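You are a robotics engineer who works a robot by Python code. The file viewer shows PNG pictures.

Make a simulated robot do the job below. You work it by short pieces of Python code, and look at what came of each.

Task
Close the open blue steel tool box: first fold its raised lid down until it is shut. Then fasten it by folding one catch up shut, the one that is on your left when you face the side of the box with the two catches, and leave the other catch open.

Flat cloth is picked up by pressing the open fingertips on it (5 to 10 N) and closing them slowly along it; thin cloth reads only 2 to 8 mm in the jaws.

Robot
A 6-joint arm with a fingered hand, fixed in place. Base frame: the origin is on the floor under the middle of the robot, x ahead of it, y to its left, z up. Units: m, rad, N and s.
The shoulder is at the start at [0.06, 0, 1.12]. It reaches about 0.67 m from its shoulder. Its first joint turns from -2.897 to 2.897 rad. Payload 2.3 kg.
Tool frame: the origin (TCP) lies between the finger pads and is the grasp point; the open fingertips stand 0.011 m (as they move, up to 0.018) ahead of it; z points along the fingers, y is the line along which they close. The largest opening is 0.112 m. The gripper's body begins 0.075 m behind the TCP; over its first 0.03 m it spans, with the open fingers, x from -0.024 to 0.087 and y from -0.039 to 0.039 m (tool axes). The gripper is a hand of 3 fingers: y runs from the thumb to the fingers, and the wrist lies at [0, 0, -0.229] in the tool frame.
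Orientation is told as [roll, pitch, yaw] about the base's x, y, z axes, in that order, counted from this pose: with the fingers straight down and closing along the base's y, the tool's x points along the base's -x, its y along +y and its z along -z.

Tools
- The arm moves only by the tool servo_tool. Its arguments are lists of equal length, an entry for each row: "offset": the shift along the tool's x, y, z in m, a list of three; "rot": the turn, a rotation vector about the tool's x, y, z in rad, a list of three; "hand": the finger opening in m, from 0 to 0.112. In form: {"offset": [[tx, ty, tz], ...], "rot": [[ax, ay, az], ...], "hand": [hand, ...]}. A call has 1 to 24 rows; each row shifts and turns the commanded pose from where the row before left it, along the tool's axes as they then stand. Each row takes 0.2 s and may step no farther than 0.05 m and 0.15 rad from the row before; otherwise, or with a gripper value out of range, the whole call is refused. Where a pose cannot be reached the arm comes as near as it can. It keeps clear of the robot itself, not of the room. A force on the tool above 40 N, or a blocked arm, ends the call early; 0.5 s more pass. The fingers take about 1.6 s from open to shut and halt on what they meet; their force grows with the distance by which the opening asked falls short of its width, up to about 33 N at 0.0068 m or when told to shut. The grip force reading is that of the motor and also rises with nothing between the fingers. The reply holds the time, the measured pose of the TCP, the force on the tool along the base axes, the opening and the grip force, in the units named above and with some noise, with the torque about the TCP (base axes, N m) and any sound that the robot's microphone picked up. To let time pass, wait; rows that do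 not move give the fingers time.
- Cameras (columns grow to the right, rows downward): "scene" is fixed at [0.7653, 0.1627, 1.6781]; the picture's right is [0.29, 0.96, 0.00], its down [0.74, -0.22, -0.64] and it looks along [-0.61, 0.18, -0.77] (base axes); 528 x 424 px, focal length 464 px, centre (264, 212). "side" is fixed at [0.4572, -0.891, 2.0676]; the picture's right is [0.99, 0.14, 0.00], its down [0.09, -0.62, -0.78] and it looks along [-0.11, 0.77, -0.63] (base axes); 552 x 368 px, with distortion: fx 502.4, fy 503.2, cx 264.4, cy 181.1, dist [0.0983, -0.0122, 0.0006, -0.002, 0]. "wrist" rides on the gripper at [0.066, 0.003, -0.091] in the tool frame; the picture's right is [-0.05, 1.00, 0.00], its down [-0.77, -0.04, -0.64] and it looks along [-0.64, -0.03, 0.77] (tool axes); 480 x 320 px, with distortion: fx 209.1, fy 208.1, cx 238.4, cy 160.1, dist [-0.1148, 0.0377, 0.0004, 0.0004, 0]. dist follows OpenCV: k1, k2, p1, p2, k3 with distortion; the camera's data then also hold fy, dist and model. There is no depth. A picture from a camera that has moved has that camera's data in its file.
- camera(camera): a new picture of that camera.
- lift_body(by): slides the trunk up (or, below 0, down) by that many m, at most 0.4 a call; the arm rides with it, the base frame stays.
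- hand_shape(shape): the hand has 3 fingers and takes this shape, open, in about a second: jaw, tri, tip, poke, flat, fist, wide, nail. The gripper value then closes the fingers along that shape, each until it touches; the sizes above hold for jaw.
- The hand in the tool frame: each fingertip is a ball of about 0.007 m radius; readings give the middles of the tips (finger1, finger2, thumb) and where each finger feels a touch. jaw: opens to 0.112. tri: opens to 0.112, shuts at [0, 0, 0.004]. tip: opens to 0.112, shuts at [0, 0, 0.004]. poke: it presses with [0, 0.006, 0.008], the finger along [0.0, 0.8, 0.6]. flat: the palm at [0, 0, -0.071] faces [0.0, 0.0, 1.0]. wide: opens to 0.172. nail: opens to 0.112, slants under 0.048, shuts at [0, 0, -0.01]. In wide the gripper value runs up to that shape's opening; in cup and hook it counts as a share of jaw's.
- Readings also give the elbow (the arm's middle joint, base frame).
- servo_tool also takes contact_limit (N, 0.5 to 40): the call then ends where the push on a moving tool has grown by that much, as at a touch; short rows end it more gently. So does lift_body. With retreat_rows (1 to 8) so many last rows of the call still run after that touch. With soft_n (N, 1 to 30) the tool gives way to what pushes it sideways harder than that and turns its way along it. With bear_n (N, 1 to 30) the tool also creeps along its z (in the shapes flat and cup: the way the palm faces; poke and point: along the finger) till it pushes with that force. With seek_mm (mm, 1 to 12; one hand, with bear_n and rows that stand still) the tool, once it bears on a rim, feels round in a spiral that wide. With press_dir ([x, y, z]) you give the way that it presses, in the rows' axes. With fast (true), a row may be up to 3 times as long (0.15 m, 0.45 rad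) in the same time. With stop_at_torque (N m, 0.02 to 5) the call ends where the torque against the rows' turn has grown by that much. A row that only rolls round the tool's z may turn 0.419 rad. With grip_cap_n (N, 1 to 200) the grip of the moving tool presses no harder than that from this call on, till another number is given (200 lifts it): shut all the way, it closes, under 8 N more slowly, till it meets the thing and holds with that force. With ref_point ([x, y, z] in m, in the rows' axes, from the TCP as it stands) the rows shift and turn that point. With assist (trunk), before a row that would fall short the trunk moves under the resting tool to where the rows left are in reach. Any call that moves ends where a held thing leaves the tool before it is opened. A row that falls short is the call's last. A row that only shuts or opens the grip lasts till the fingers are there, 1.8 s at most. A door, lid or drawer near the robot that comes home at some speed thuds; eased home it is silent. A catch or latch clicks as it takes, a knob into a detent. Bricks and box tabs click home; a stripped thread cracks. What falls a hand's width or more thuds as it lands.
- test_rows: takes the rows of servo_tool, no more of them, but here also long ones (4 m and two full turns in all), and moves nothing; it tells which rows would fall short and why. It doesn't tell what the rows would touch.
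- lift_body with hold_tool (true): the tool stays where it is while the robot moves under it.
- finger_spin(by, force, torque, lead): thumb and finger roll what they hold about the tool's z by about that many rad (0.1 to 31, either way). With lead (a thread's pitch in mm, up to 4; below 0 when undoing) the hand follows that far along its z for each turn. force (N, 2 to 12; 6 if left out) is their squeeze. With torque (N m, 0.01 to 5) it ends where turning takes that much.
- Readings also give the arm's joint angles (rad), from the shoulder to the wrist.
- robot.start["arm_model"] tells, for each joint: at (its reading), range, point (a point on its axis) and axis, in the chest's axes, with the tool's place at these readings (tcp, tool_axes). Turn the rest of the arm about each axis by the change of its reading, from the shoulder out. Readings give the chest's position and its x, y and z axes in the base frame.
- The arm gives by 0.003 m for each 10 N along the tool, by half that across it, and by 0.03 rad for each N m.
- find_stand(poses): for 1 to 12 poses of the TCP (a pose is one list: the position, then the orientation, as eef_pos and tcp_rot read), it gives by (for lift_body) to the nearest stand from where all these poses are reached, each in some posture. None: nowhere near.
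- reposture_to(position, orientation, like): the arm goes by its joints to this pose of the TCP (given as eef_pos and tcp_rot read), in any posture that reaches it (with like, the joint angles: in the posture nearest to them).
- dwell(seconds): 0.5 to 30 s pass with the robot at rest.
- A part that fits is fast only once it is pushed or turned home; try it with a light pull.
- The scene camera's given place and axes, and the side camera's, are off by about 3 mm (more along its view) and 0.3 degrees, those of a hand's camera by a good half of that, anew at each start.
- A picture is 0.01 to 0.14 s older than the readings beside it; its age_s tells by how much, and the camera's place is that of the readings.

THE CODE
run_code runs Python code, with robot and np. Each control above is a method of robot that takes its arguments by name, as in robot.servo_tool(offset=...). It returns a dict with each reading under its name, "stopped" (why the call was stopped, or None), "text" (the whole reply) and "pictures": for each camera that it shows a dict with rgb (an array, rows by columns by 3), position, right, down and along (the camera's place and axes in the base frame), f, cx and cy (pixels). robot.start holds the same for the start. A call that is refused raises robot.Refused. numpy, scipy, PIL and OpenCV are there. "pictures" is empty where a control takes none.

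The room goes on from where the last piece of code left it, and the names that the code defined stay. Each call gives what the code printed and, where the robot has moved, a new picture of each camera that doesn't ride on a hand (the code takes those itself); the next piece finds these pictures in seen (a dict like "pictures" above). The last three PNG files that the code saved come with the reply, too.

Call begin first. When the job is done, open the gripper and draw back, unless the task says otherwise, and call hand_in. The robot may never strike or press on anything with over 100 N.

Request:
begin()

```text
The code runs in /workdir/runs/start0.
t: 0.0
eef_pos: [0.2889, 0.0948, 1.1925]
tcp_rot: [-0.003, 0.001, 0.0]
ft_force: [-0.1, 0.0, 0.3]
wrist_torque: [0.01, 0.0, 0.03]
width: 0.112
finger_force: 0.1
shape: jaw
fingertips: [[0.0106, 0.0621, 0.0056], [-0.0104, 0.0616, 0.0047], [0.0004, -0.0631, 0.0036]]
joint angles: [-0.386, 0.082, 0.0, 1.265, -0.808, 2.25, -1.993]
elbow: [0.1036, 0.0182, 1.3461]
trunk travel left (down, up): [-0.475, 0.115]
chest position: [-0.0009, 0.0007, 1.1192]
chest axes: [[1.0, 0.0, 0.0007], [0.0, 1.0, -0.0014], [-0.0007, 0.0014, 1.0]]
at 0 s; pictures: scene, side
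```

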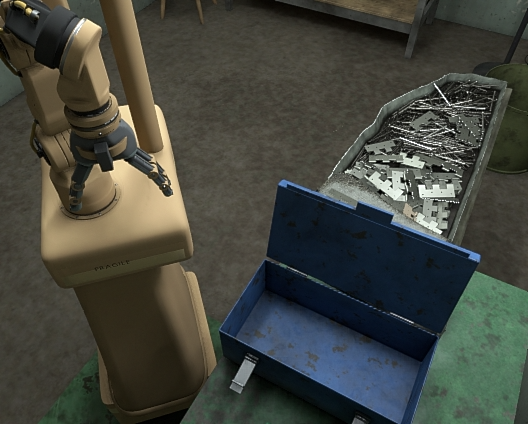

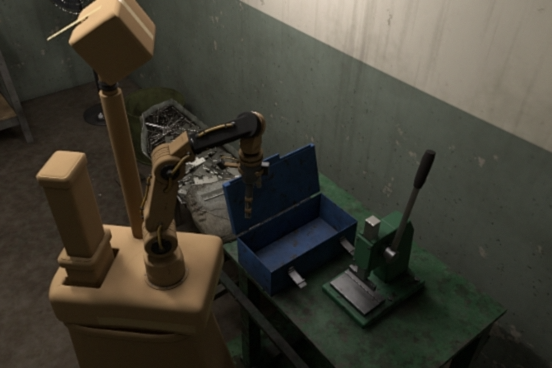

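```python
import numpy as np, cv2
from PIL import Image
print(robot.start.keys())
print(robot.start['text'])
print(robot.start['arm_model'])
for k,p in robot.start['pictures'].items():
    print(k,{a:b for a,b in p.items() if a!='rgb'})
w=robot.camera(camera='wrist')
print(w['text'])
print({a:b for a,b in w['pictures']['wrist'].items() if a!='rgb'})
def save(p,name,s=2,box=None,gam=1.0):
    im=p['rgb']
    if box: im=im[box[1]:box[3],box[0]:box[2]]
    if gam!=1: im=(255*(im/255.)**gam).astype(np.uint8)
    Image.fromarray(im).resize((im.shape[1]*s,im.shape[0]*s),Image.LANCZOS).save(name)
save(robot.start['pictures']['scene'],'a.png',3,(180,150,528,424),0.8)
save(robot.start['pictures']['side'],'b.png',4,(190,110,450,340),0.7)
save(w['pictures']['wrist'],'c.png',2)
```

```text
dict_keys(['stopped', 'text', 't', 'eef_pos', 'tcp_rot', 'ft_force', 'wrist_torque', 'width', 'finger_force', 'shape', 'fingertips', 'joint angles', 'elbow', 'trunk travel left (down, up)', 'chest position', 'chest axes', 'pictures', 'arm_model'])
t: 0.0
eef_pos: [0.2889, 0.0948, 1.1925]
tcp_rot: [-0.003, 0.001, 0.0]
ft_force: [-0.1, 0.0, 0.3]
wrist_torque: [0.01, 0.0, 0.03]
width: 0.112
finger_force: 0.1
shape: jaw
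fingertips: [[0.0106, 0.0621, 0.0056], [-0.0104, 0.0616, 0.0047], [0.0004, -0.0631, 0.0036]]
joint angles: [-0.386, 0.082, 0.0, 1.265, -0.808, 2.25, -1.993]
elbow: [0.1036, 0.0182, 1.3461]
trunk travel left (down, up): [-0.475, 0.115]
chest position: [-0.0009, 0.0007, 1.1192]
chest axes: [[1.0, 0.0, 0.0007], [0.0, 1.0, -0.0014], [-0.0007, 0.0014, 1.0]]
{'at': [-0.38554, 0.08186, 0.0, 1.26571, -0.80791, 2.25025, -1.99352], 'range': [[-2.86234, 2.86234], [-1.46608, 2.05949], [0.0, 0.0], [0.03491, 2.56563], [-2.86234, 2.86234], [-2.86234, 2.86234], [-3.00197, 3.00197]], 'point': [[0.0607, -0.0014, -0.1412], [0.0608, -0.0016, 0.0001], [0.066, 0.0004, 0.0685], [0.106, 0.0164, 0.2256], [0.1609, 0.0386, 0.2698], [0.2907, 0.0912, 0.3016], [0.2907, 0.0913, 0.2316]], 'axis': [[-0.0007, 0.0014, -1.0], [-0.3761, 0.9266, 0.0016], [0.0, 0.0, 0.0], [-0.3761, 0.9266, 0.0016], [0.9038, 0.3664, 0.2212], [0.355, 0.7907, -0.4989], [-0.0006, 0.0019, -1.0]], 'slides': [False, False, False, False, False, False, False], 'tcp': [0.2906, 0.0916, 0.0729], 'tool_axes': [[-1.0, 0.0, 0.0006], [0.0, 1.0, 0.0019], [-0.0006, 0.0019, -1.0]]}
scene {'position': array([0.7653, 0.1627, 1.6781]), 'right': array([0.2877, 0.9577, 0.    ]), 'down': array([ 0.7363, -0.2212, -0.6395]), 'along': array([-0.6125,  0.184 , -0.7688]), 'f': 464.4, 'cx': 264.0, 'cy': 212.0, 'age_s': 0.104}
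wrist {'position': array([0.2233, 0.098 , 1.2846]), 'right': array([4.730e-02, 9.989e-01, 3.000e-04]), 'down': array([ 0.7699, -0.0366,  0.6371]), 'along': array([ 0.6365, -0.03  , -0.7708]), 'f': 209.1, 'cx': 238.4, 'cy': 160.1, 'fy': 208.1, 'dist': array([-0.1148,  0.0377,  0.0004,  0.0004,  0.    ]), 'model': 'radial', 'age_s': 0.105}
side {'position': array([ 0.4572, -0.891 ,  2.0676]), 'right': array([0.9906, 0.1369, 0.    ]), 'down': array([ 0.086 , -0.6222, -0.7781]), 'along': array([-0.1065,  0.7708, -0.6282]), 'f': 502.4, 'cx': 264.4, 'cy': 181.1, 'fy': 503.2, 'dist': array([ 0.0983, -0.0122,  0.0006, -0.002 ,  0.    ]), 'model': 'radial', 'age_s': 0.12}
taken
{'position': array([0.2233, 0.098 , 1.2846]), 'right': array([4.730e-02, 9.989e-01, 3.000e-04]), 'down': array([ 0.7699, -0.0366,  0.6371]), 'along': array([ 0.6365, -0.03  , -0.7708]), 'f': 209.1, 'cx': 238.4, 'cy': 160.1, 'fy': 208.1, 'dist': array([-0.1148,  0.0377,  0.0004,  0.0004,  0.    ]), 'model': 'radial', 'age_s': 0.105}
at 0 s; pictures: a.png, b.png, c.png
```

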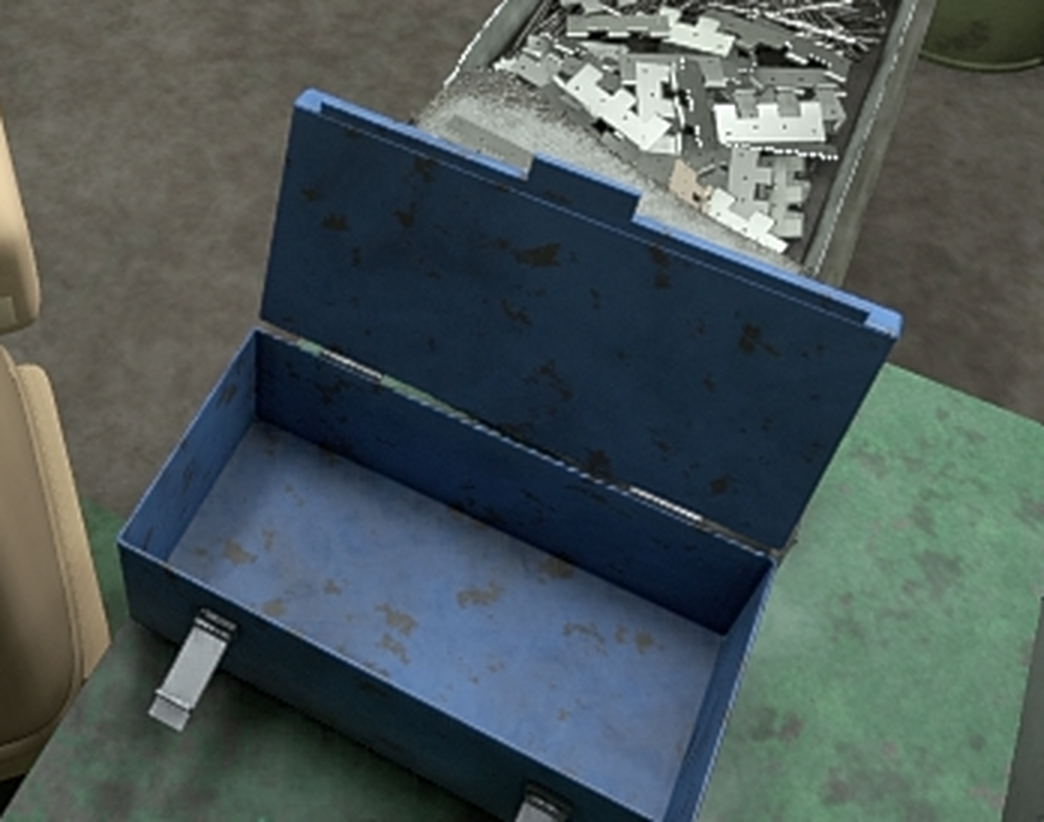

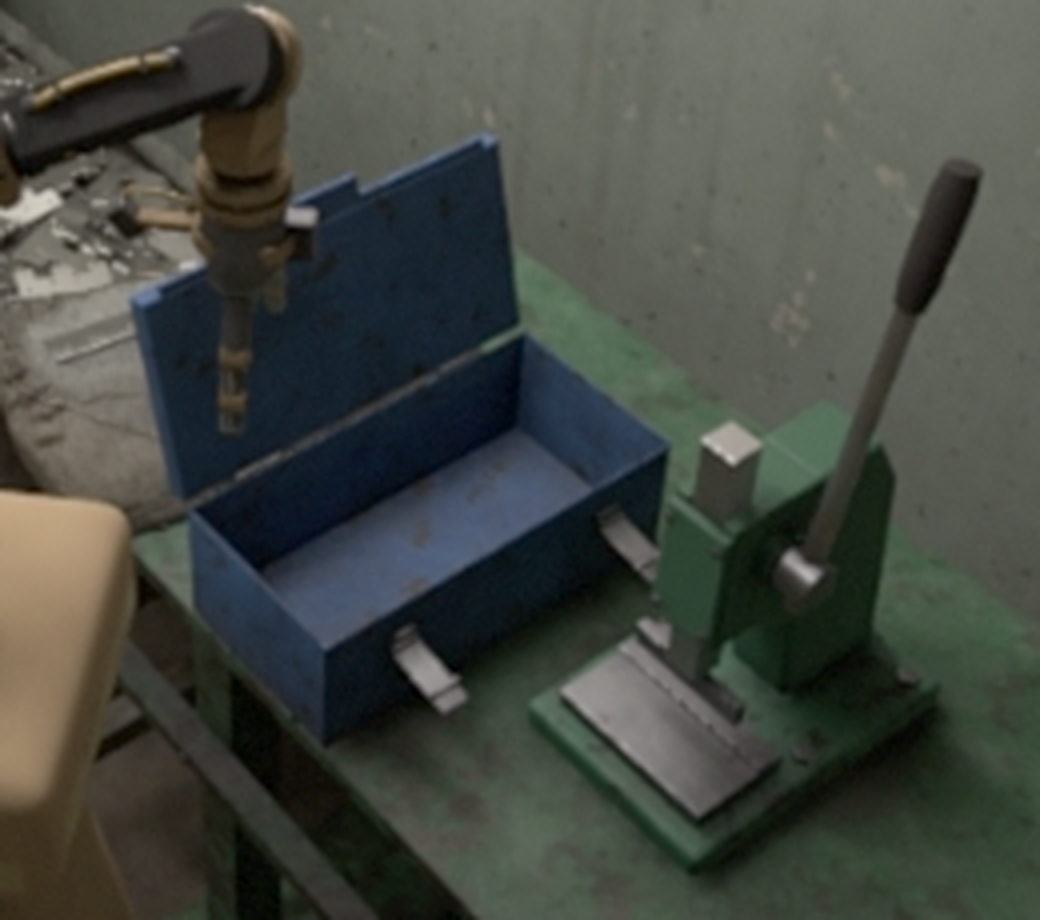

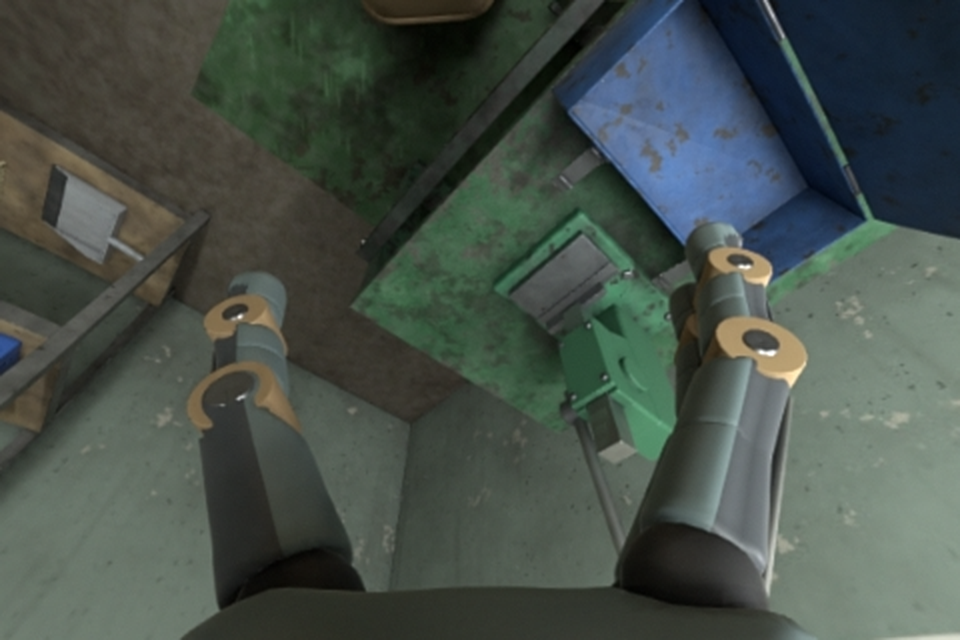

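```python
np.set_printoptions(precision=4,suppress=True)
def KD(p):
    K=np.array([[p['f'],0,p['cx']],[0,p.get('fy',p['f']),p['cy']],[0,0,1.]])
    return K,np.array(p.get('dist',np.zeros(5)),float)
def ray(p,uv):
    K,D=KD(p)
    x=cv2.undistortPointsIter(np.array([[uv]],float),K,D,None,None,(3,50,1e-9))[0,0]
    d=np.array(p['right'])*x[0]+np.array(p['down'])*x[1]+np.array(p['along'])
    return np.array(p['position']),d/np.linalg.norm(d)
def tri(*obs):
    A=np.zeros((3,3));b=np.zeros(3);rs=[]
    for p,uv in obs:
        o,d=ray(p,uv);M=np.eye(3)-np.outer(d,d);A+=M;b+=M@o;rs.append((o,M))
    X=np.linalg.solve(A,b)
    return X,np.array([np.linalg.norm(M@(X-o)) for o,M in rs])
def proj(p,X):
    K,D=KD(p);R=np.array([p['right'],p['down'],p['along']])
    Y=(np.atleast_2d(X)-p['position'])@R.T
    return cv2.projectPoints(Y,np.zeros(3),np.zeros(3),K,D)[0][:,0]
def onz(p,uv,z):
    o,d=ray(p,uv);return o+d*(z-o[2])/d[2]
S0=robot.start['pictures']['scene'];D0=robot.start['pictures']['side'];W0=w['pictures']['wrist']
sc=lambda u,v:(S0,(180+(u+.5)/3-.5,150+(v+.5)/3-.5))
sd=lambda u,v:(D0,(190+(u+.5)/4-.5,110+(v+.5)/4-.5))
wr=lambda u,v:(W0,((u+.5)/2-.5,(v+.5)/2-.5))
P={}
for n,o in dict(FL=[sc(119,541),sd(327,650),wr(568,112)],BL=[sc(256,329),sd(190,511)],BR=[sc(775,561),sd(525,335),wr(864,220)],
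 LL=[sc(295,103),sd(143,308)],LR=[sc(898,336),sd(497,146)],LLo=[sc(308,89),sd(130,298)],FLb=[sc(130,617),sd(328,742),wr(553,92)],
 ctip=[sc(168,722),sd(455,706),wr(563,187)],cbase=[sc(219,620),sd(405,636),wr(600,153)],c2base=[sc(547,800),sd(610,517)],
 tabR=[sc(640,195),sd(355,177)],floorBR=[sc(724,634),sd(518,427),wr(808,188)],
 ram=[sd(730,440),wr(620,452)],pressFL=[sd(531,705),wr(582,212)],pressFR=[sd(693,857),wr(496,288)]).items():
    P[n],e=tri(*o);print(n,P[n],e)
print(onz(*sd(668,444),P['FL'][2]))
```

```text
FL [0.3331 0.1955 0.7985] [0.004  0.0046 0.0034]
BL [0.1935 0.3377 0.7972] [0.0044 0.0044]
BR [0.4744 0.6163 0.796 ] [0.0027 0.0062 0.0047]
LL [0.1518 0.3775 0.9918] [0.0035 0.0035]
LR [0.431  0.6648 0.9853] [0.003 0.003]
LLo [0.1381 0.3916 0.9888] [0.0044 0.0044]
FLb [0.335  0.1958 0.6799] [0.0056 0.0055 0.0031]
ctip [0.4411 0.2021 0.7422] [0.004  0.0042 0.0015]
cbase [0.3921 0.2479 0.7638] [0.0041 0.0051 0.0056]
c2base [0.563  0.4159 0.7643] [0.0043 0.0043]
tabR [0.3107 0.5484 1.0199] [0.0041 0.0041]
floorBR [0.4759 0.6107 0.6802] [0.0034 0.0059 0.0038]
ram [0.624  0.2357 1.0355] [0.0022 0.0022]
pressFL [0.4994 0.2433 0.7043] [0.0017 0.0017]
pressFR [0.6334 0.1111 0.7039] [0.0012 0.0012]
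[0.6074 0.485  0.7985]
at 0 s; pictures: none, as the robot has not moved
```

```python
from scipy.spatial.transform import Rotation as Rot, Slerp
from scipy.optimize import least_squares
R0=np.diag([-1.,1,-1])
def rpy2R(r): return Rot.from_euler('xyz',r).as_matrix()@R0
def R2rpy(R): return Rot.from_matrix(R@R0.T).as_euler('xyz')
AM=robot.start['arm_model']
def fk(q,chest):
    T=np.eye(4);pts=[]
    for i in range(7):
        p=np.array(AM['point'][i]);a=np.array(AM['axis'][i])
        pts.append((T@np.r_[p,1])[:3]+chest)
        if i==2: continue
        a=a/np.linalg.norm(a)
        R=Rot.from_rotvec(a*(q[i]-AM['at'][i])).as_matrix()
        M=np.eye(4);M[:3,:3]=R;M[:3,3]=p-R@p;T=T@M
    return (T@np.r_[AM['tcp'],1])[:3]+chest, T[:3,:3]@np.array(AM['tool_axes']).T, np.array(pts)
IDX=[0,1,3,4,5,6]
LO=np.array(AM['range'])[IDX,0];HI=np.array(AM['range'])[IDX,1]
def ik(p,R,q0,chest):
    def f(x):
        q=np.zeros(7);q[IDX]=x;a,b,_=fk(q,chest)
        return np.r_[a-p,0.2*Rot.from_matrix(b@R.T).as_rotvec()]
    s=least_squares(f,np.clip(np.array(q0)[IDX],LO+1e-4,HI-1e-4),bounds=(LO,HI))
    q=np.zeros(7);q[IDX]=s.x
    return q,np.linalg.norm(s.fun)
last=robot.start
def upd(r,show=True):
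    global last
    last=r
    if show: print({k:r.get(k) for k in ['stopped','t','eef_pos','tcp_rot','ft_force','wrist_torque','width','finger_force','joint angles']}, [l for l in r['text'].split('\n') if any(s in l.lower() for s in ['sound','touch','short','heard','click','thud'])])
    return r
def cur(): return np.array(last['eef_pos']),rpy2R(last['tcp_rot'])
def mkrows(poses,hand,start=None,ds=0.03,da=0.1):
    p,R=start if start else cur()
    off=[];rot=[];hs=[]
    for k,(p1,R1) in enumerate(poses):
        p1=np.array(p1,float)
        rv=Rot.from_matrix(R.T@R1).as_rotvec()
        n=max(1,int(np.ceil(max(np.linalg.norm(p1-p)/ds,np.linalg.norm(rv)/da))))
        dp=(p1-p)/n
        for i in range(n):
            off.append((R.T@dp).tolist());rot.append((rv/n).tolist());hs.append(float(hand[k] if np.ndim(hand) else hand))
            R=R@Rot.from_rotvec(rv/n).as_matrix()
        p=p1
    return dict(offset=off,rot=rot,hand=hs)
def go(poses,hand,ds=0.03,da=0.1,show=True,**kw):
    rows=mkrows(poses,hand,ds=ds,da=da)
    n=len(rows['hand'])
    for i in range(0,n,24):
        r=upd(robot.servo_tool(**{k:v[i:i+24] for k,v in rows.items()},**kw),show)
        if r['stopped']: break
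    return r
def test(poses,hand=0.05):
    rows=mkrows(poses,hand,ds=10,da=10)
    print(robot.test_rows(**rows)['text'])
def wcam(): return robot.camera(camera='wrist')['pictures']['wrist']
print(fk(last['joint angles'],np.array(last['chest position']))[:2])
R1=rpy2R([0,0,np.radians(50)])
tgt=(np.array([0.26,0.27,1.12]),R1)
print(ik(*tgt,last['joint angles'],np.array(last['chest position'])))
test([tgt],0.112)
```

```text
(array([0.2898, 0.0924, 1.1922]), array([[-1.    , -0.    ,  0.0002],
       [-0.    ,  1.    ,  0.0019],
       [-0.0002,  0.0019, -1.    ]]))
(array([-0.9357,  0.4514,  0.    ,  1.089 , -0.6397,  1.9552, -2.1461]), np.float64(2.0612834667241738e-12))
every row is in reach
fingertips at the last pose, as now bent (base frame): [[0.207, 0.301, 1.116], [0.22, 0.317, 1.116], [0.309, 0.229, 1.117]]
at 0 s; pictures: scene, side
```

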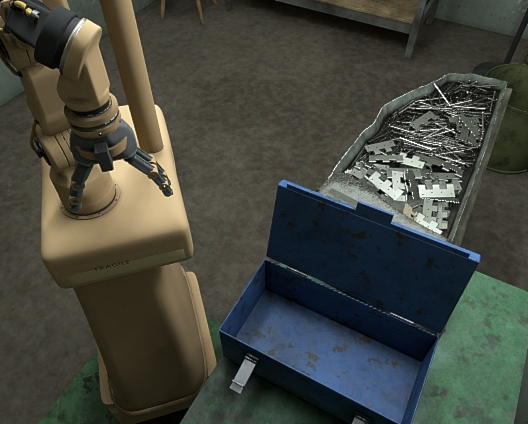

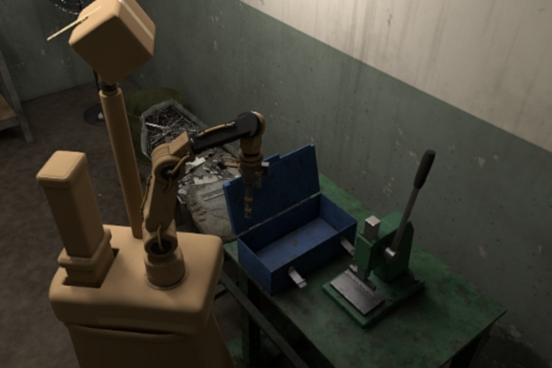

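```python
go([tgt],0.112)
W1=wcam();save(W1,'a.png',3,gam=0.8)
```

```text
{'stopped': None, 't': 2.8, 'eef_pos': [0.2612, 0.2686, 1.1213], 'tcp_rot': [0.003, -0.006, 0.872], 'ft_force': [1.4, -0.2, -1.0], 'wrist_torque': [0.0, -0.01, -0.02], 'width': 0.112, 'finger_force': 0.0, 'joint angles': [-0.922, 0.426, 0.0, 1.121, -0.625, 1.934, -2.147]} []
at 3 s; pictures: scene, side, a.png
```

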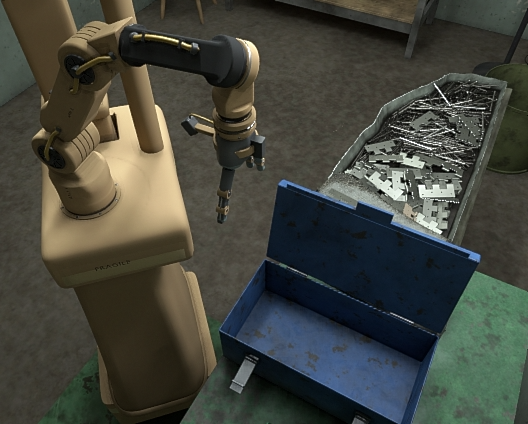

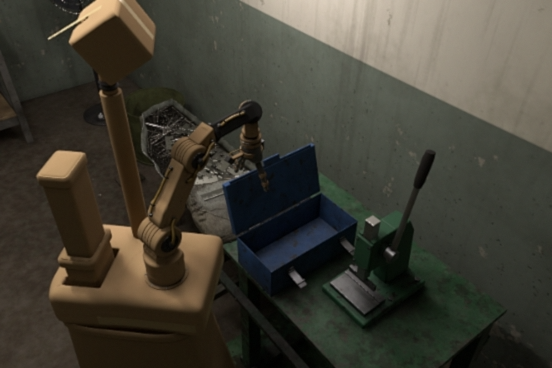

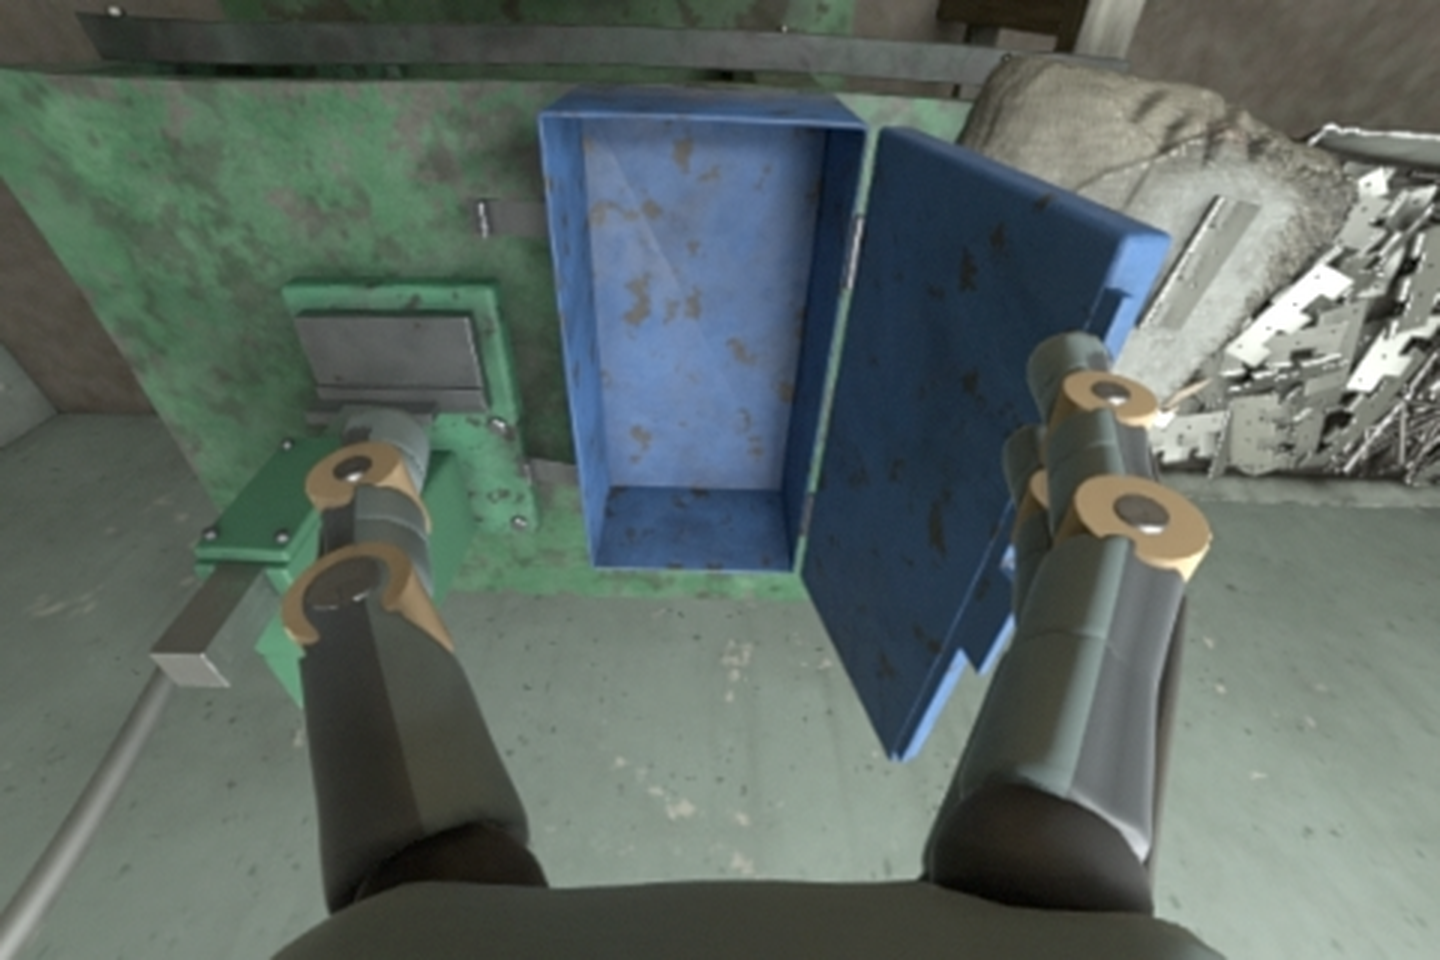

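```python
def Rzy(z,y):
    z=np.array(z,float);z/=np.linalg.norm(z);y=np.array(y,float);y=y-z*(y@z);y/=np.linalg.norm(y)
    return np.array([np.cross(y,z),y,z]).T
U=np.array([1,1,0])/2**.5;N=np.array([1,-1,0])/2**.5;Z=np.array([0,0,1.])
R2=Rzy(U*0.3-Z,-N)
t2=(np.array([0.225,0.425,1.10]),R2)
print(ik(*t2,last['joint angles'],np.array(last['chest position'])))
test([t2],0.112)
```

```text
(array([-1.2656,  0.9584,  0.    ,  0.3076, -0.7833,  1.9757, -1.7634]), np.float64(1.685191020494061e-10))
every row is in reach
fingertips at the last pose, as now bent (base frame): [[0.175, 0.463, 1.092], [0.188, 0.477, 1.097], [0.27, 0.382, 1.096]]
at 3 s; pictures: scene, side
```

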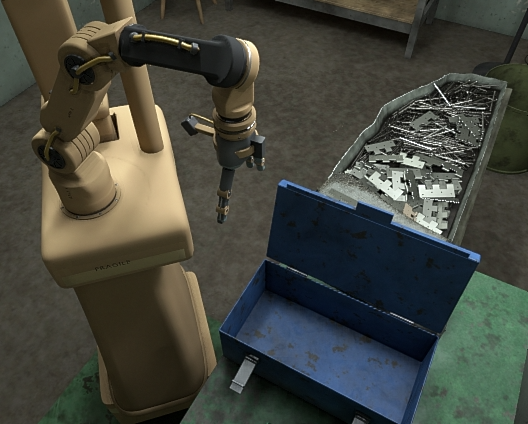

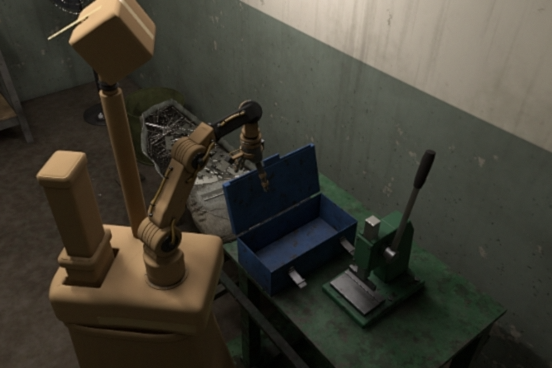

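```python
go([t2],0.112)
robot.dwell(seconds=0.5)
W2=wcam();save(W2,'a.png',3,gam=0.8)
```

```text
{'stopped': None, 't': 5.0, 'eef_pos': [0.2248, 0.4249, 1.0985], 'tcp_rot': [-0.001, -0.287, 0.786], 'ft_force': [0.5, 0.9, -0.3], 'wrist_torque': [-0.01, -0.01, 0.01], 'width': 0.112, 'finger_force': 0.0, 'joint angles': [-1.262, 0.897, 0.0, 0.429, -0.735, 1.888, -1.714]} []
at 6 s; pictures: scene, side, a.png
```

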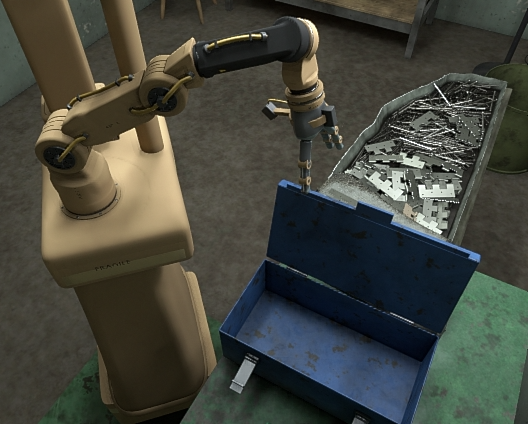

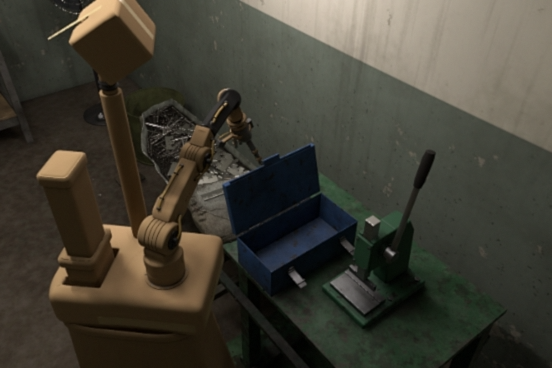

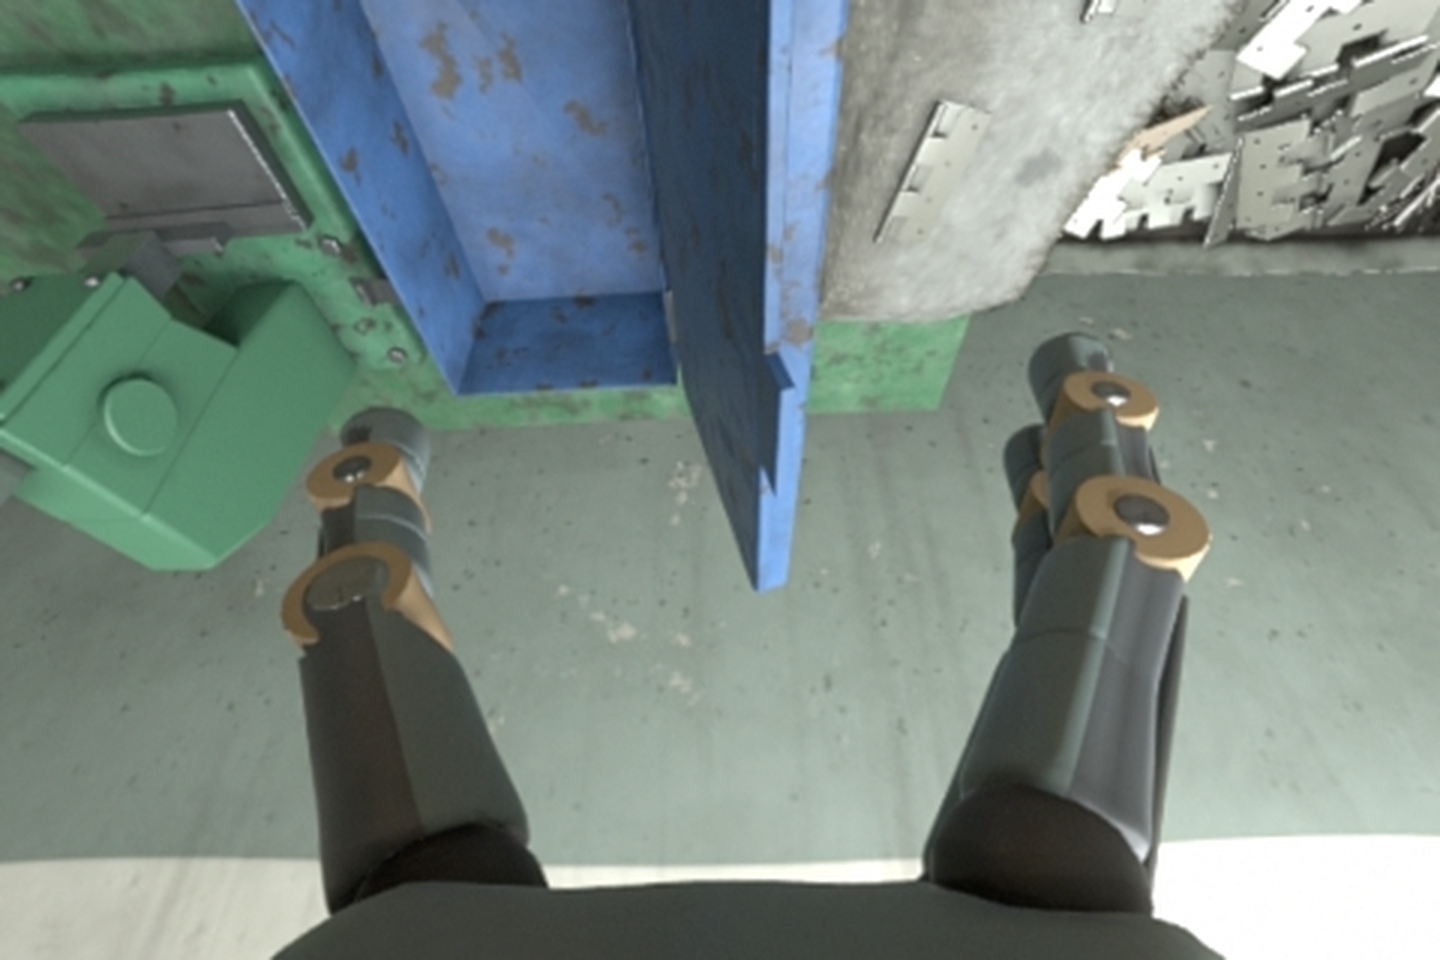

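```python
print('plat',tri((S0,(186,243)),(D0,(220,239))))
print('plat',tri((S0,(46,258)),(D0,(198,316))))
print('lever top',tri(sd(960,165),(W0,(312,290))))
t3=(np.array([0.35,0.17,0.93]),rpy2R([0,0,np.radians(45)]))
mid=(np.array([0.30,0.25,1.10]),rpy2R([0,0,np.radians(45)]))
print(ik(*t3,last['joint angles'],np.array(last['chest position'])))
test([mid,t3],0.112)
go([mid,t3],0.112)
robot.dwell(seconds=0.5)
W3=wcam();save(W3,'a.png',3,gam=0.8)
```

```text
plat (array([0.183 , 0.1777, 0.9341]), array([0.0186, 0.0186]))
plat (array([ 0.1668, -0.0938,  0.9371]), array([0.0019, 0.0019]))
lever top (array([0.749 , 0.2774, 1.186 ]), array([0.0699, 0.0699]))
(array([-0.5269,  0.6551,  0.    ,  1.6781, -0.2517,  0.9429, -2.0774]), np.float64(1.7732760167440927e-11))
every row is in reach
fingertips at the last pose, as now bent (base frame): [[0.299, 0.208, 0.926], [0.313, 0.222, 0.926], [0.395, 0.126, 0.927]]
{'stopped': None, 't': 9.4, 'eef_pos': [0.3505, 0.1713, 0.9303], 'tcp_rot': [0.0, -0.005, 0.79], 'ft_force': [-0.2, 0.1, -0.7], 'wrist_torque': [0.0, 0.02, -0.02], 'width': 0.112, 'finger_force': 0.1, 'joint angles': [-0.525, 0.653, 0.0, 1.686, -0.243, 0.934, -2.086]} []
at 10 s; pictures: scene, side, a.png
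```

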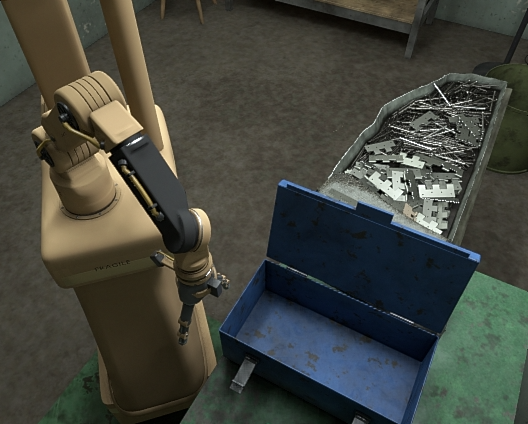

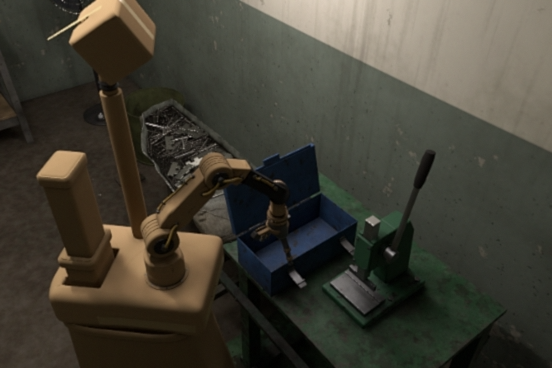

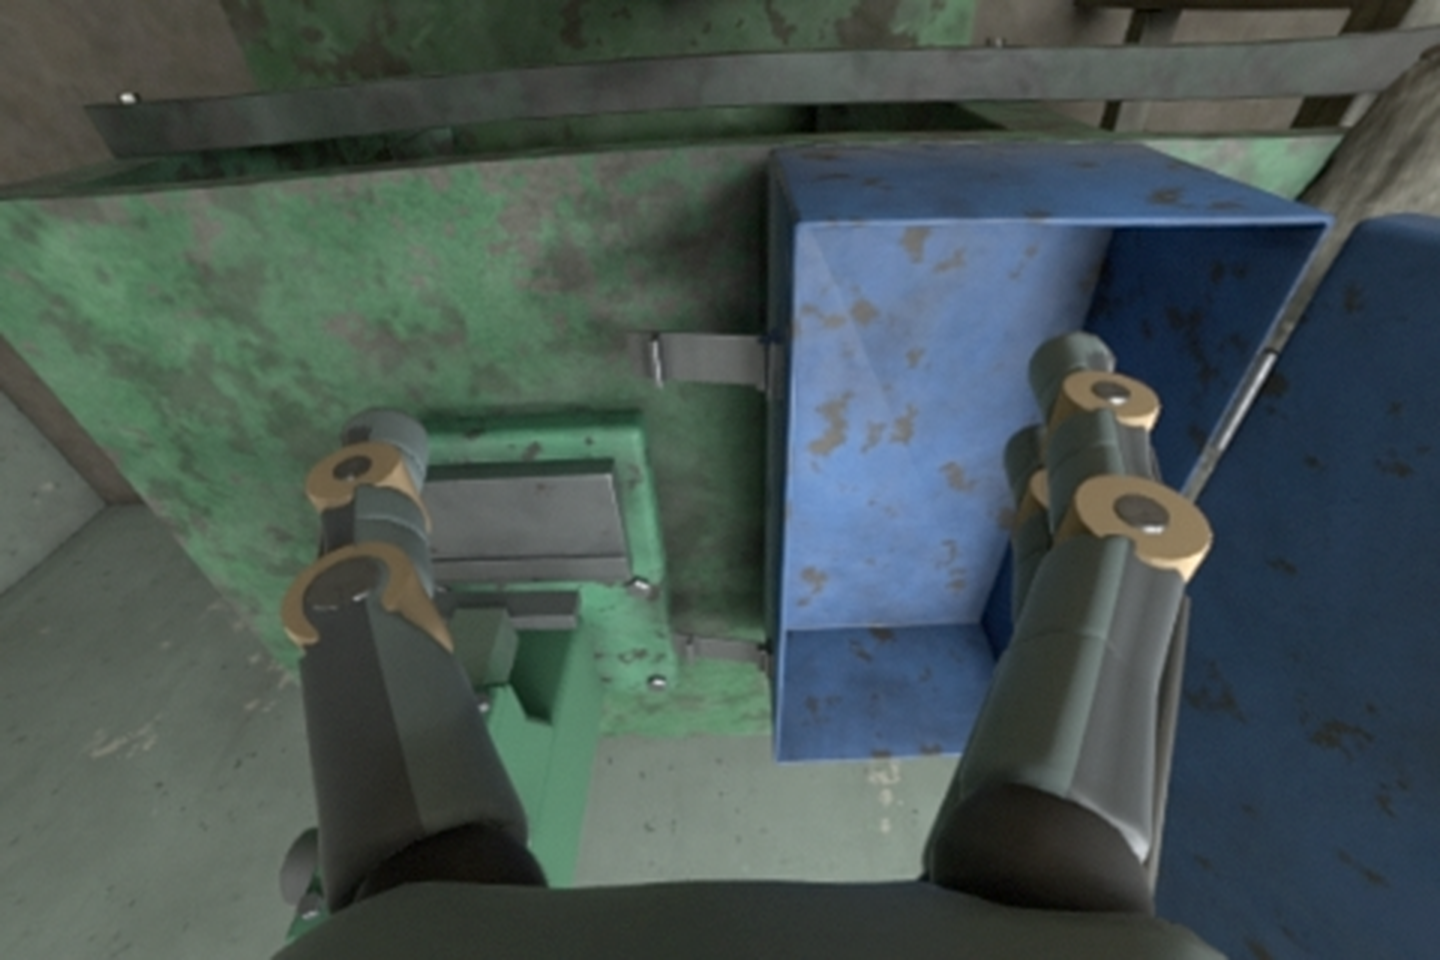

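```python
R4=Rzy(U*0.45-Z,-N)
t4=(np.array([0.375,0.145,0.835]),R4)
print(ik(*t4,last['joint angles'],np.array(last['chest position'])))
test([t4],0.112)
go([t4],0.112,ds=0.02)
robot.dwell(seconds=0.5)
W4=wcam();save(W4,'a.png',3,gam=0.8)
```

```text
(array([-0.3047,  0.8624,  0.    ,  2.0956, -0.6981, -0.3144, -1.1776]), np.float64(2.488811689443521e-08))
would fall short: row 1 (row 1: the arm can't take that pose from this posture; short by 0.03 m and 0.122 rad; another posture of the arm reaches the last pose; with assist the robot looks for a place from which the rows are in reach)
fingertips at the last pose, as now bent (base frame): [[0.326, 0.183, 0.826], [0.339, 0.196, 0.835], [0.42, 0.101, 0.831]]
{'stopped': None, 't': 11.3, 'eef_pos': [0.3704, 0.1521, 0.8611], 'tcp_rot': [0.001, -0.306, 0.783], 'ft_force': [-0.2, 0.5, 0.4], 'wrist_torque': [0.02, 0.01, 0.02], 'width': 0.112, 'finger_force': 0.1, 'joint angles': [-0.367, 0.754, 0.0, 2.03, 0.979, 0.168, -3.028]} ['out of reach, approached as far as the arm can: row 5 (row 5: joint 6 at its end (1 is at the shoulder); short by 0.01 m and 0.052 rad)']
at 12 s; pictures: scene, side, a.png
```

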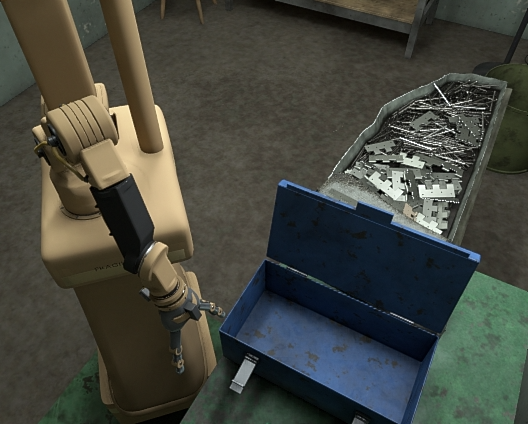

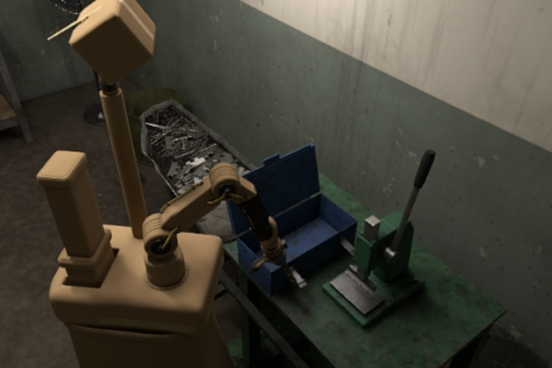

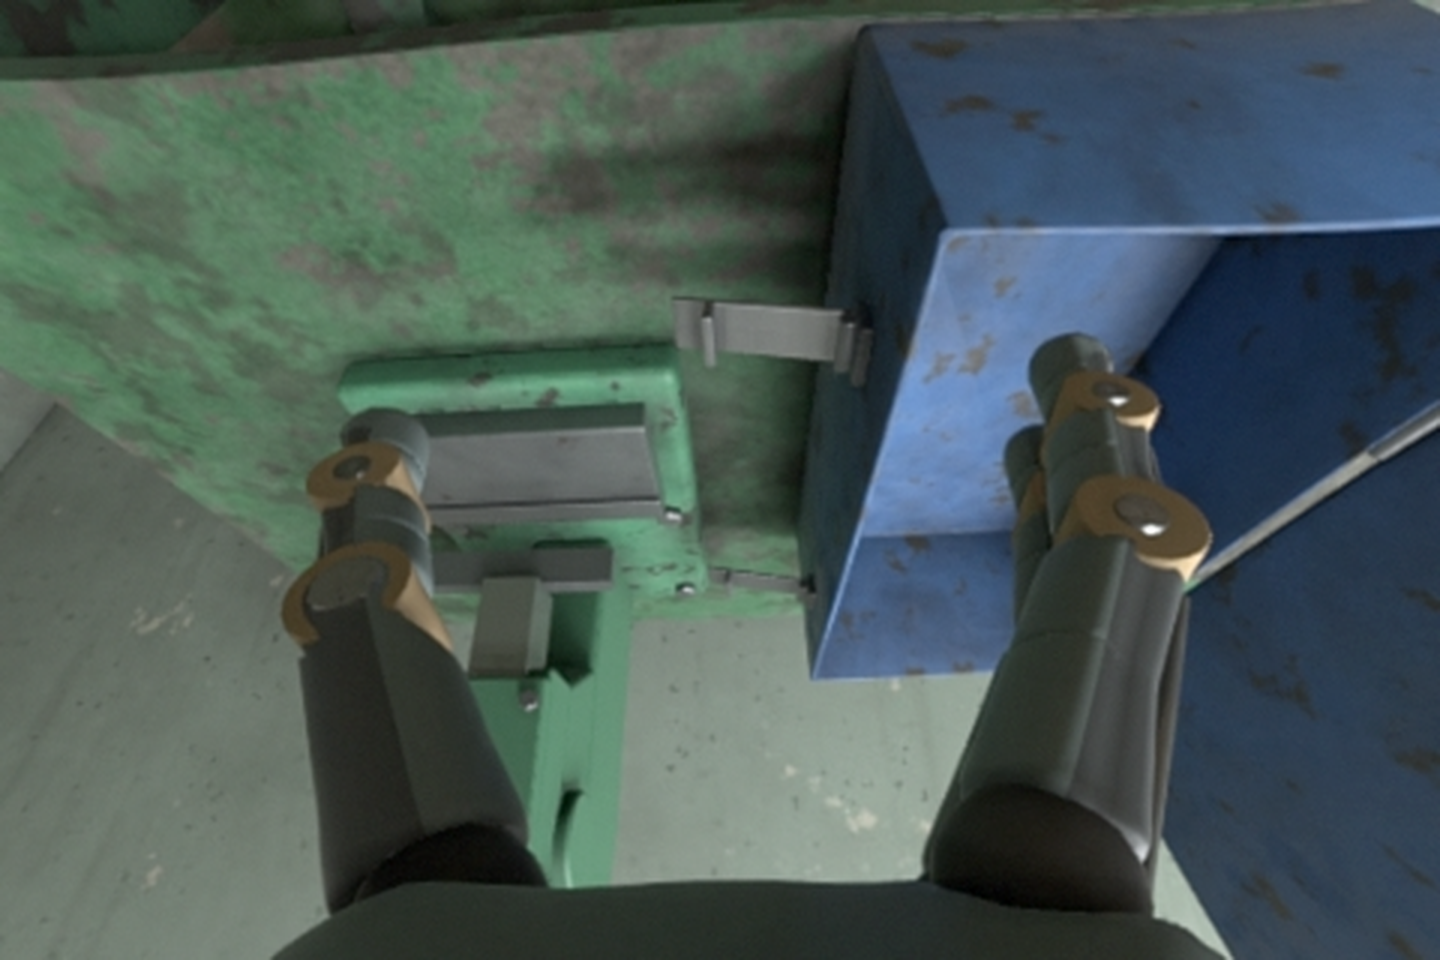

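```python
def w3(p,u,v): return (p,((u+.5)/3-.5,(v+.5)/3-.5))
O=np.array([0.333,0.196,0])
def B(X): 
    d=np.array(X)-O;return np.array([d@U,d@N,d[2]])
obs=dict(FL=[w3(W1,540,115),w3(W3,796,222),w3(W4,944,230),wr(568,112)],
 FR=[w3(W1,594,569),w3(W2,457,394),w3(W3,777,761),w3(W4,812,680)],
 BL=[w3(W1,867,127),w3(W3,1333,217)],
 BR=[w3(W1,795,571),w3(W2,677,384),wr(864,220)],
 FLb=[w3(W1,577,88),w3(W3,773,151),w3(W4,864,28)],
 flBR=[w3(W1,780,489),w3(W3,979,623),wr(808,188)],
 flFR=[w3(W1,609,485),w3(W2,484,302)],
 LRi=[w3(W1,891,758),w3(W2,757,591)],
 tabRtop=[w3(W1,977,674),w3(W2,772,494)],
 tabRbase=[w3(W1,960,648),w3(W2,762,466)],
 ctipL=[w3(W3,630,333),w3(W4,673,297)],
 ctipR=[w3(W3,632,379),w3(W4,676,348)],
 hookL=[w3(W1,481,202),w3(W3,654,338),w3(W4,707,316)],
 hookR=[w3(W1,485,237),w3(W3,658,386),w3(W4,711,365)],
 cbL=[w3(W3,760,338),w3(W4,848,322)],cbR=[w3(W3,760,388),w3(W4,843,372)],
 pressc=[w3(W1,497,284),w3(W3,640,425),w3(W4,676,366)],
 anvil=[w3(W1,470,317),w3(W2,231,110),w3(W3,612,474),w3(W4,645,424)])
for n,o in obs.items():
    P[n],e=tri(*o);print(n,P[n],B(P[n]),e)
save(W4,'a.png',10,(210,85,310,140),0.8)
save(W3,'b.png',10,(195,95,285,145),0.8)
save(S0,'c.png',14,(215,340,275,400),0.8)
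```

```text
FL [0.3327 0.1923 0.7969] [-0.0029  0.0024  0.7969] [0.0012 0.0005 0.0011 0.0003]
FR [0.6122 0.4731 0.7991] [0.3934 0.0015 0.7991] [0.0018 0.0015 0.0004 0.0008]
BL [0.1942 0.3298 0.8012] [-0.0036 -0.1927  0.8012] [0.0005 0.0005]
BR [0.4735 0.6111 0.797 ] [ 0.3929 -0.1942  0.797 ] [0.0019 0.0011 0.0018]
FLb [0.3321 0.1923 0.6733] [-0.0033  0.002   0.6733] [0.0014 0.0008 0.0015]
flBR [0.4734 0.604  0.6809] [ 0.3878 -0.1892  0.6809] [0.0016 0.0001 0.0017]
flFR [0.609  0.4698 0.679 ] [0.3888 0.0016 0.679 ] [0.0002 0.0002]
LRi [0.4321 0.6526 0.9917] [ 0.393  -0.2528  0.9917] [0.0012 0.0012]
tabRtop [0.3121 0.5377 1.0218] [ 0.2268 -0.2564  1.0218] [0.0008 0.0008]
tabRbase [0.3168 0.5376 1.0032] [ 0.2301 -0.253   1.0032] [0.0001 0.0001]
ctipL [0.436  0.1899 0.7327] [0.0685 0.0772 0.7327] [0.0001 0.0001]
ctipR [0.4541 0.2061 0.7369] [0.0928 0.0785 0.7369] [0.0003 0.0003]
hookL [0.4223 0.1957 0.7512] [0.0629 0.0634 0.7512] [0.0005 0.0004 0.0001]
hookR [0.4402 0.2131 0.7531] [0.0879 0.0637 0.7531] [0.0008 0.0003 0.0007]
cbL [0.3846 0.2293 0.7605] [0.0601 0.0129 0.7605] [0.0004 0.0004]
cbR [0.4027 0.2482 0.7611] [0.0862 0.0124 0.7611] [0.001 0.001]
pressc [0.5005 0.2435 0.6909] [0.152  0.0848 0.6909] [0.0018 0.0018 0.0002]
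anvil [0.5262 0.243  0.7183] [0.1699 0.1034 0.7183] [0.0009 0.0018 0.0011 0.0018]
at 12 s; pictures: a.png, b.png, c.png
```

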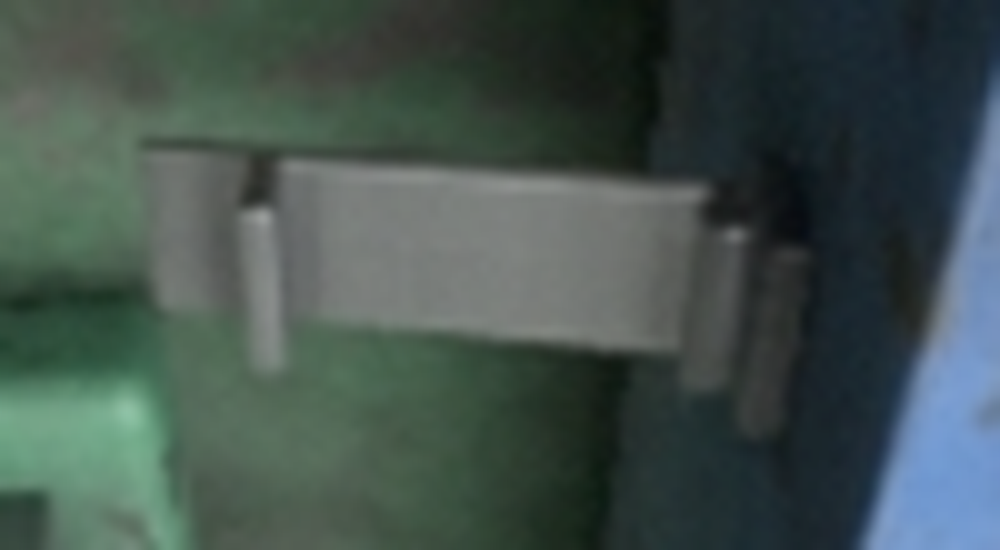

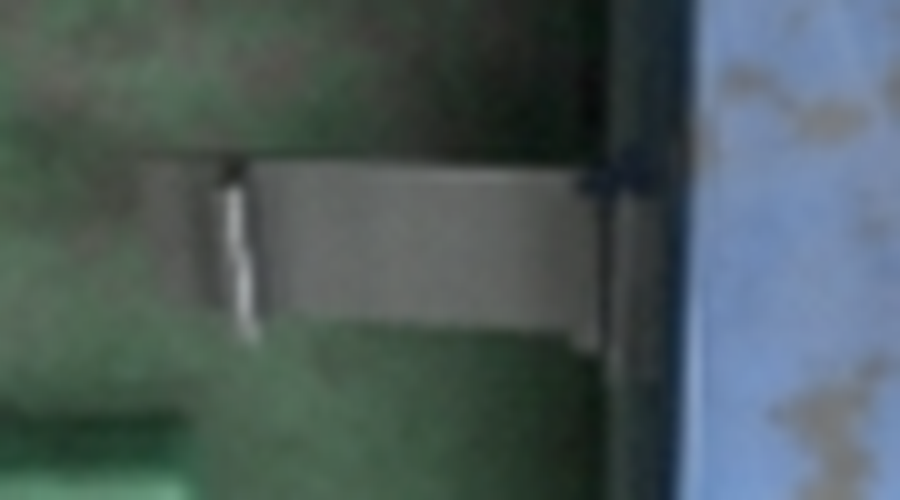

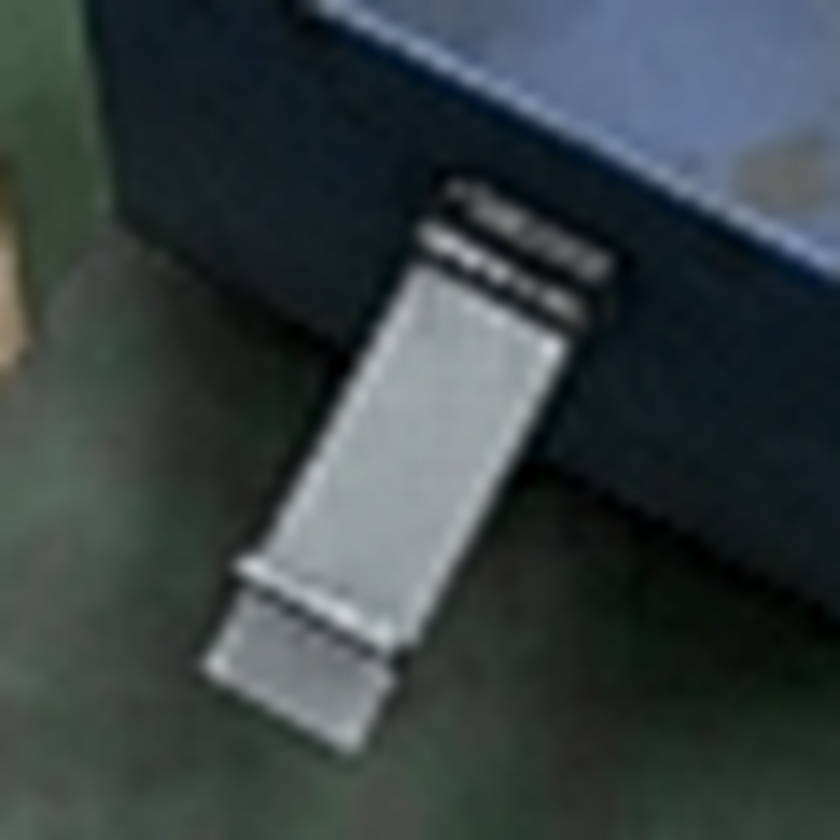

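```python
def safe(poses,hand=0.05):
    rows=mkrows(poses,hand,ds=10,da=10)
    t=robot.test_rows(**rows)['text']
    ok=t.startswith('every row is in reach')
    if not ok: print(t)
    return ok
t5=(np.array([0.36,0.15,1.12]),rpy2R([0,0,0.3]))
if safe([t3,t5]):
    go([t3,t5],0.112)
    r=go([cur()],0.02)
    print(r['text'])
    Wa=wcam();save(Wa,'a.png',2,gam=0.8)
    Sa=robot.camera(camera='scene')['pictures']['scene']
    c=proj(Sa,cur()[0])[0].astype(int);print(c)
    save(Sa,'b.png',5,(c[0]-80,c[1]-130,c[0]+80,c[1]+30),0.8)
```

```text
{'stopped': None, 't': 14.5, 'eef_pos': [0.361, 0.1494, 1.1185], 'tcp_rot': [-0.004, -0.004, 0.294], 'ft_force': [1.6, 0.1, -0.8], 'wrist_torque': [-0.02, 0.0, -0.01], 'width': 0.112, 'finger_force': 0.0, 'joint angles': [-0.461, 0.435, 0.0, 1.119, -0.628, 1.93, -2.032]} []
{'stopped': None, 't': 16.8, 'eef_pos': [0.3609, 0.1496, 1.1184], 'tcp_rot': [-0.004, -0.005, 0.298], 'ft_force': [0.5, -0.5, 0.5], 'wrist_torque': [-0.03, -0.01, 0.0], 'width': 0.0191, 'finger_force': 0.0, 'joint angles': [-0.461, 0.435, 0.0, 1.119, -0.628, 1.93, -2.033]} []
t: 16.8
eef_pos: [0.3609, 0.1496, 1.1184]
tcp_rot: [-0.004, -0.005, 0.298]
ft_force: [0.5, -0.5, 0.5]
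mean force: [0.22, 0.21, 0.19]
wrist_torque: [-0.03, -0.01, 0.0]
width: 0.0191
finger_force: 0.0
shape: jaw
fingertips: [[0.0096, 0.0158, 0.0053], [-0.0104, 0.0155, 0.005], [0.0004, -0.0175, 0.0041]]
joint angles: [-0.461, 0.435, 0.0, 1.119, -0.628, 1.93, -2.033]
elbow: [0.1688, 0.0555, 1.317]
joints allow a turn about the tool's z of: [5.061, -0.873]
trunk travel left (down, up): [-0.475, 0.115]
chest position: [-0.0002, 0.0023, 1.1196]
chest axes: [[1.0, 0.0, 0.0004], [0.0, 1.0, -0.0016], [-0.0004, 0.0016, 1.0]]
[175 255]
at 17 s; pictures: scene, side, a.png, b.png
```

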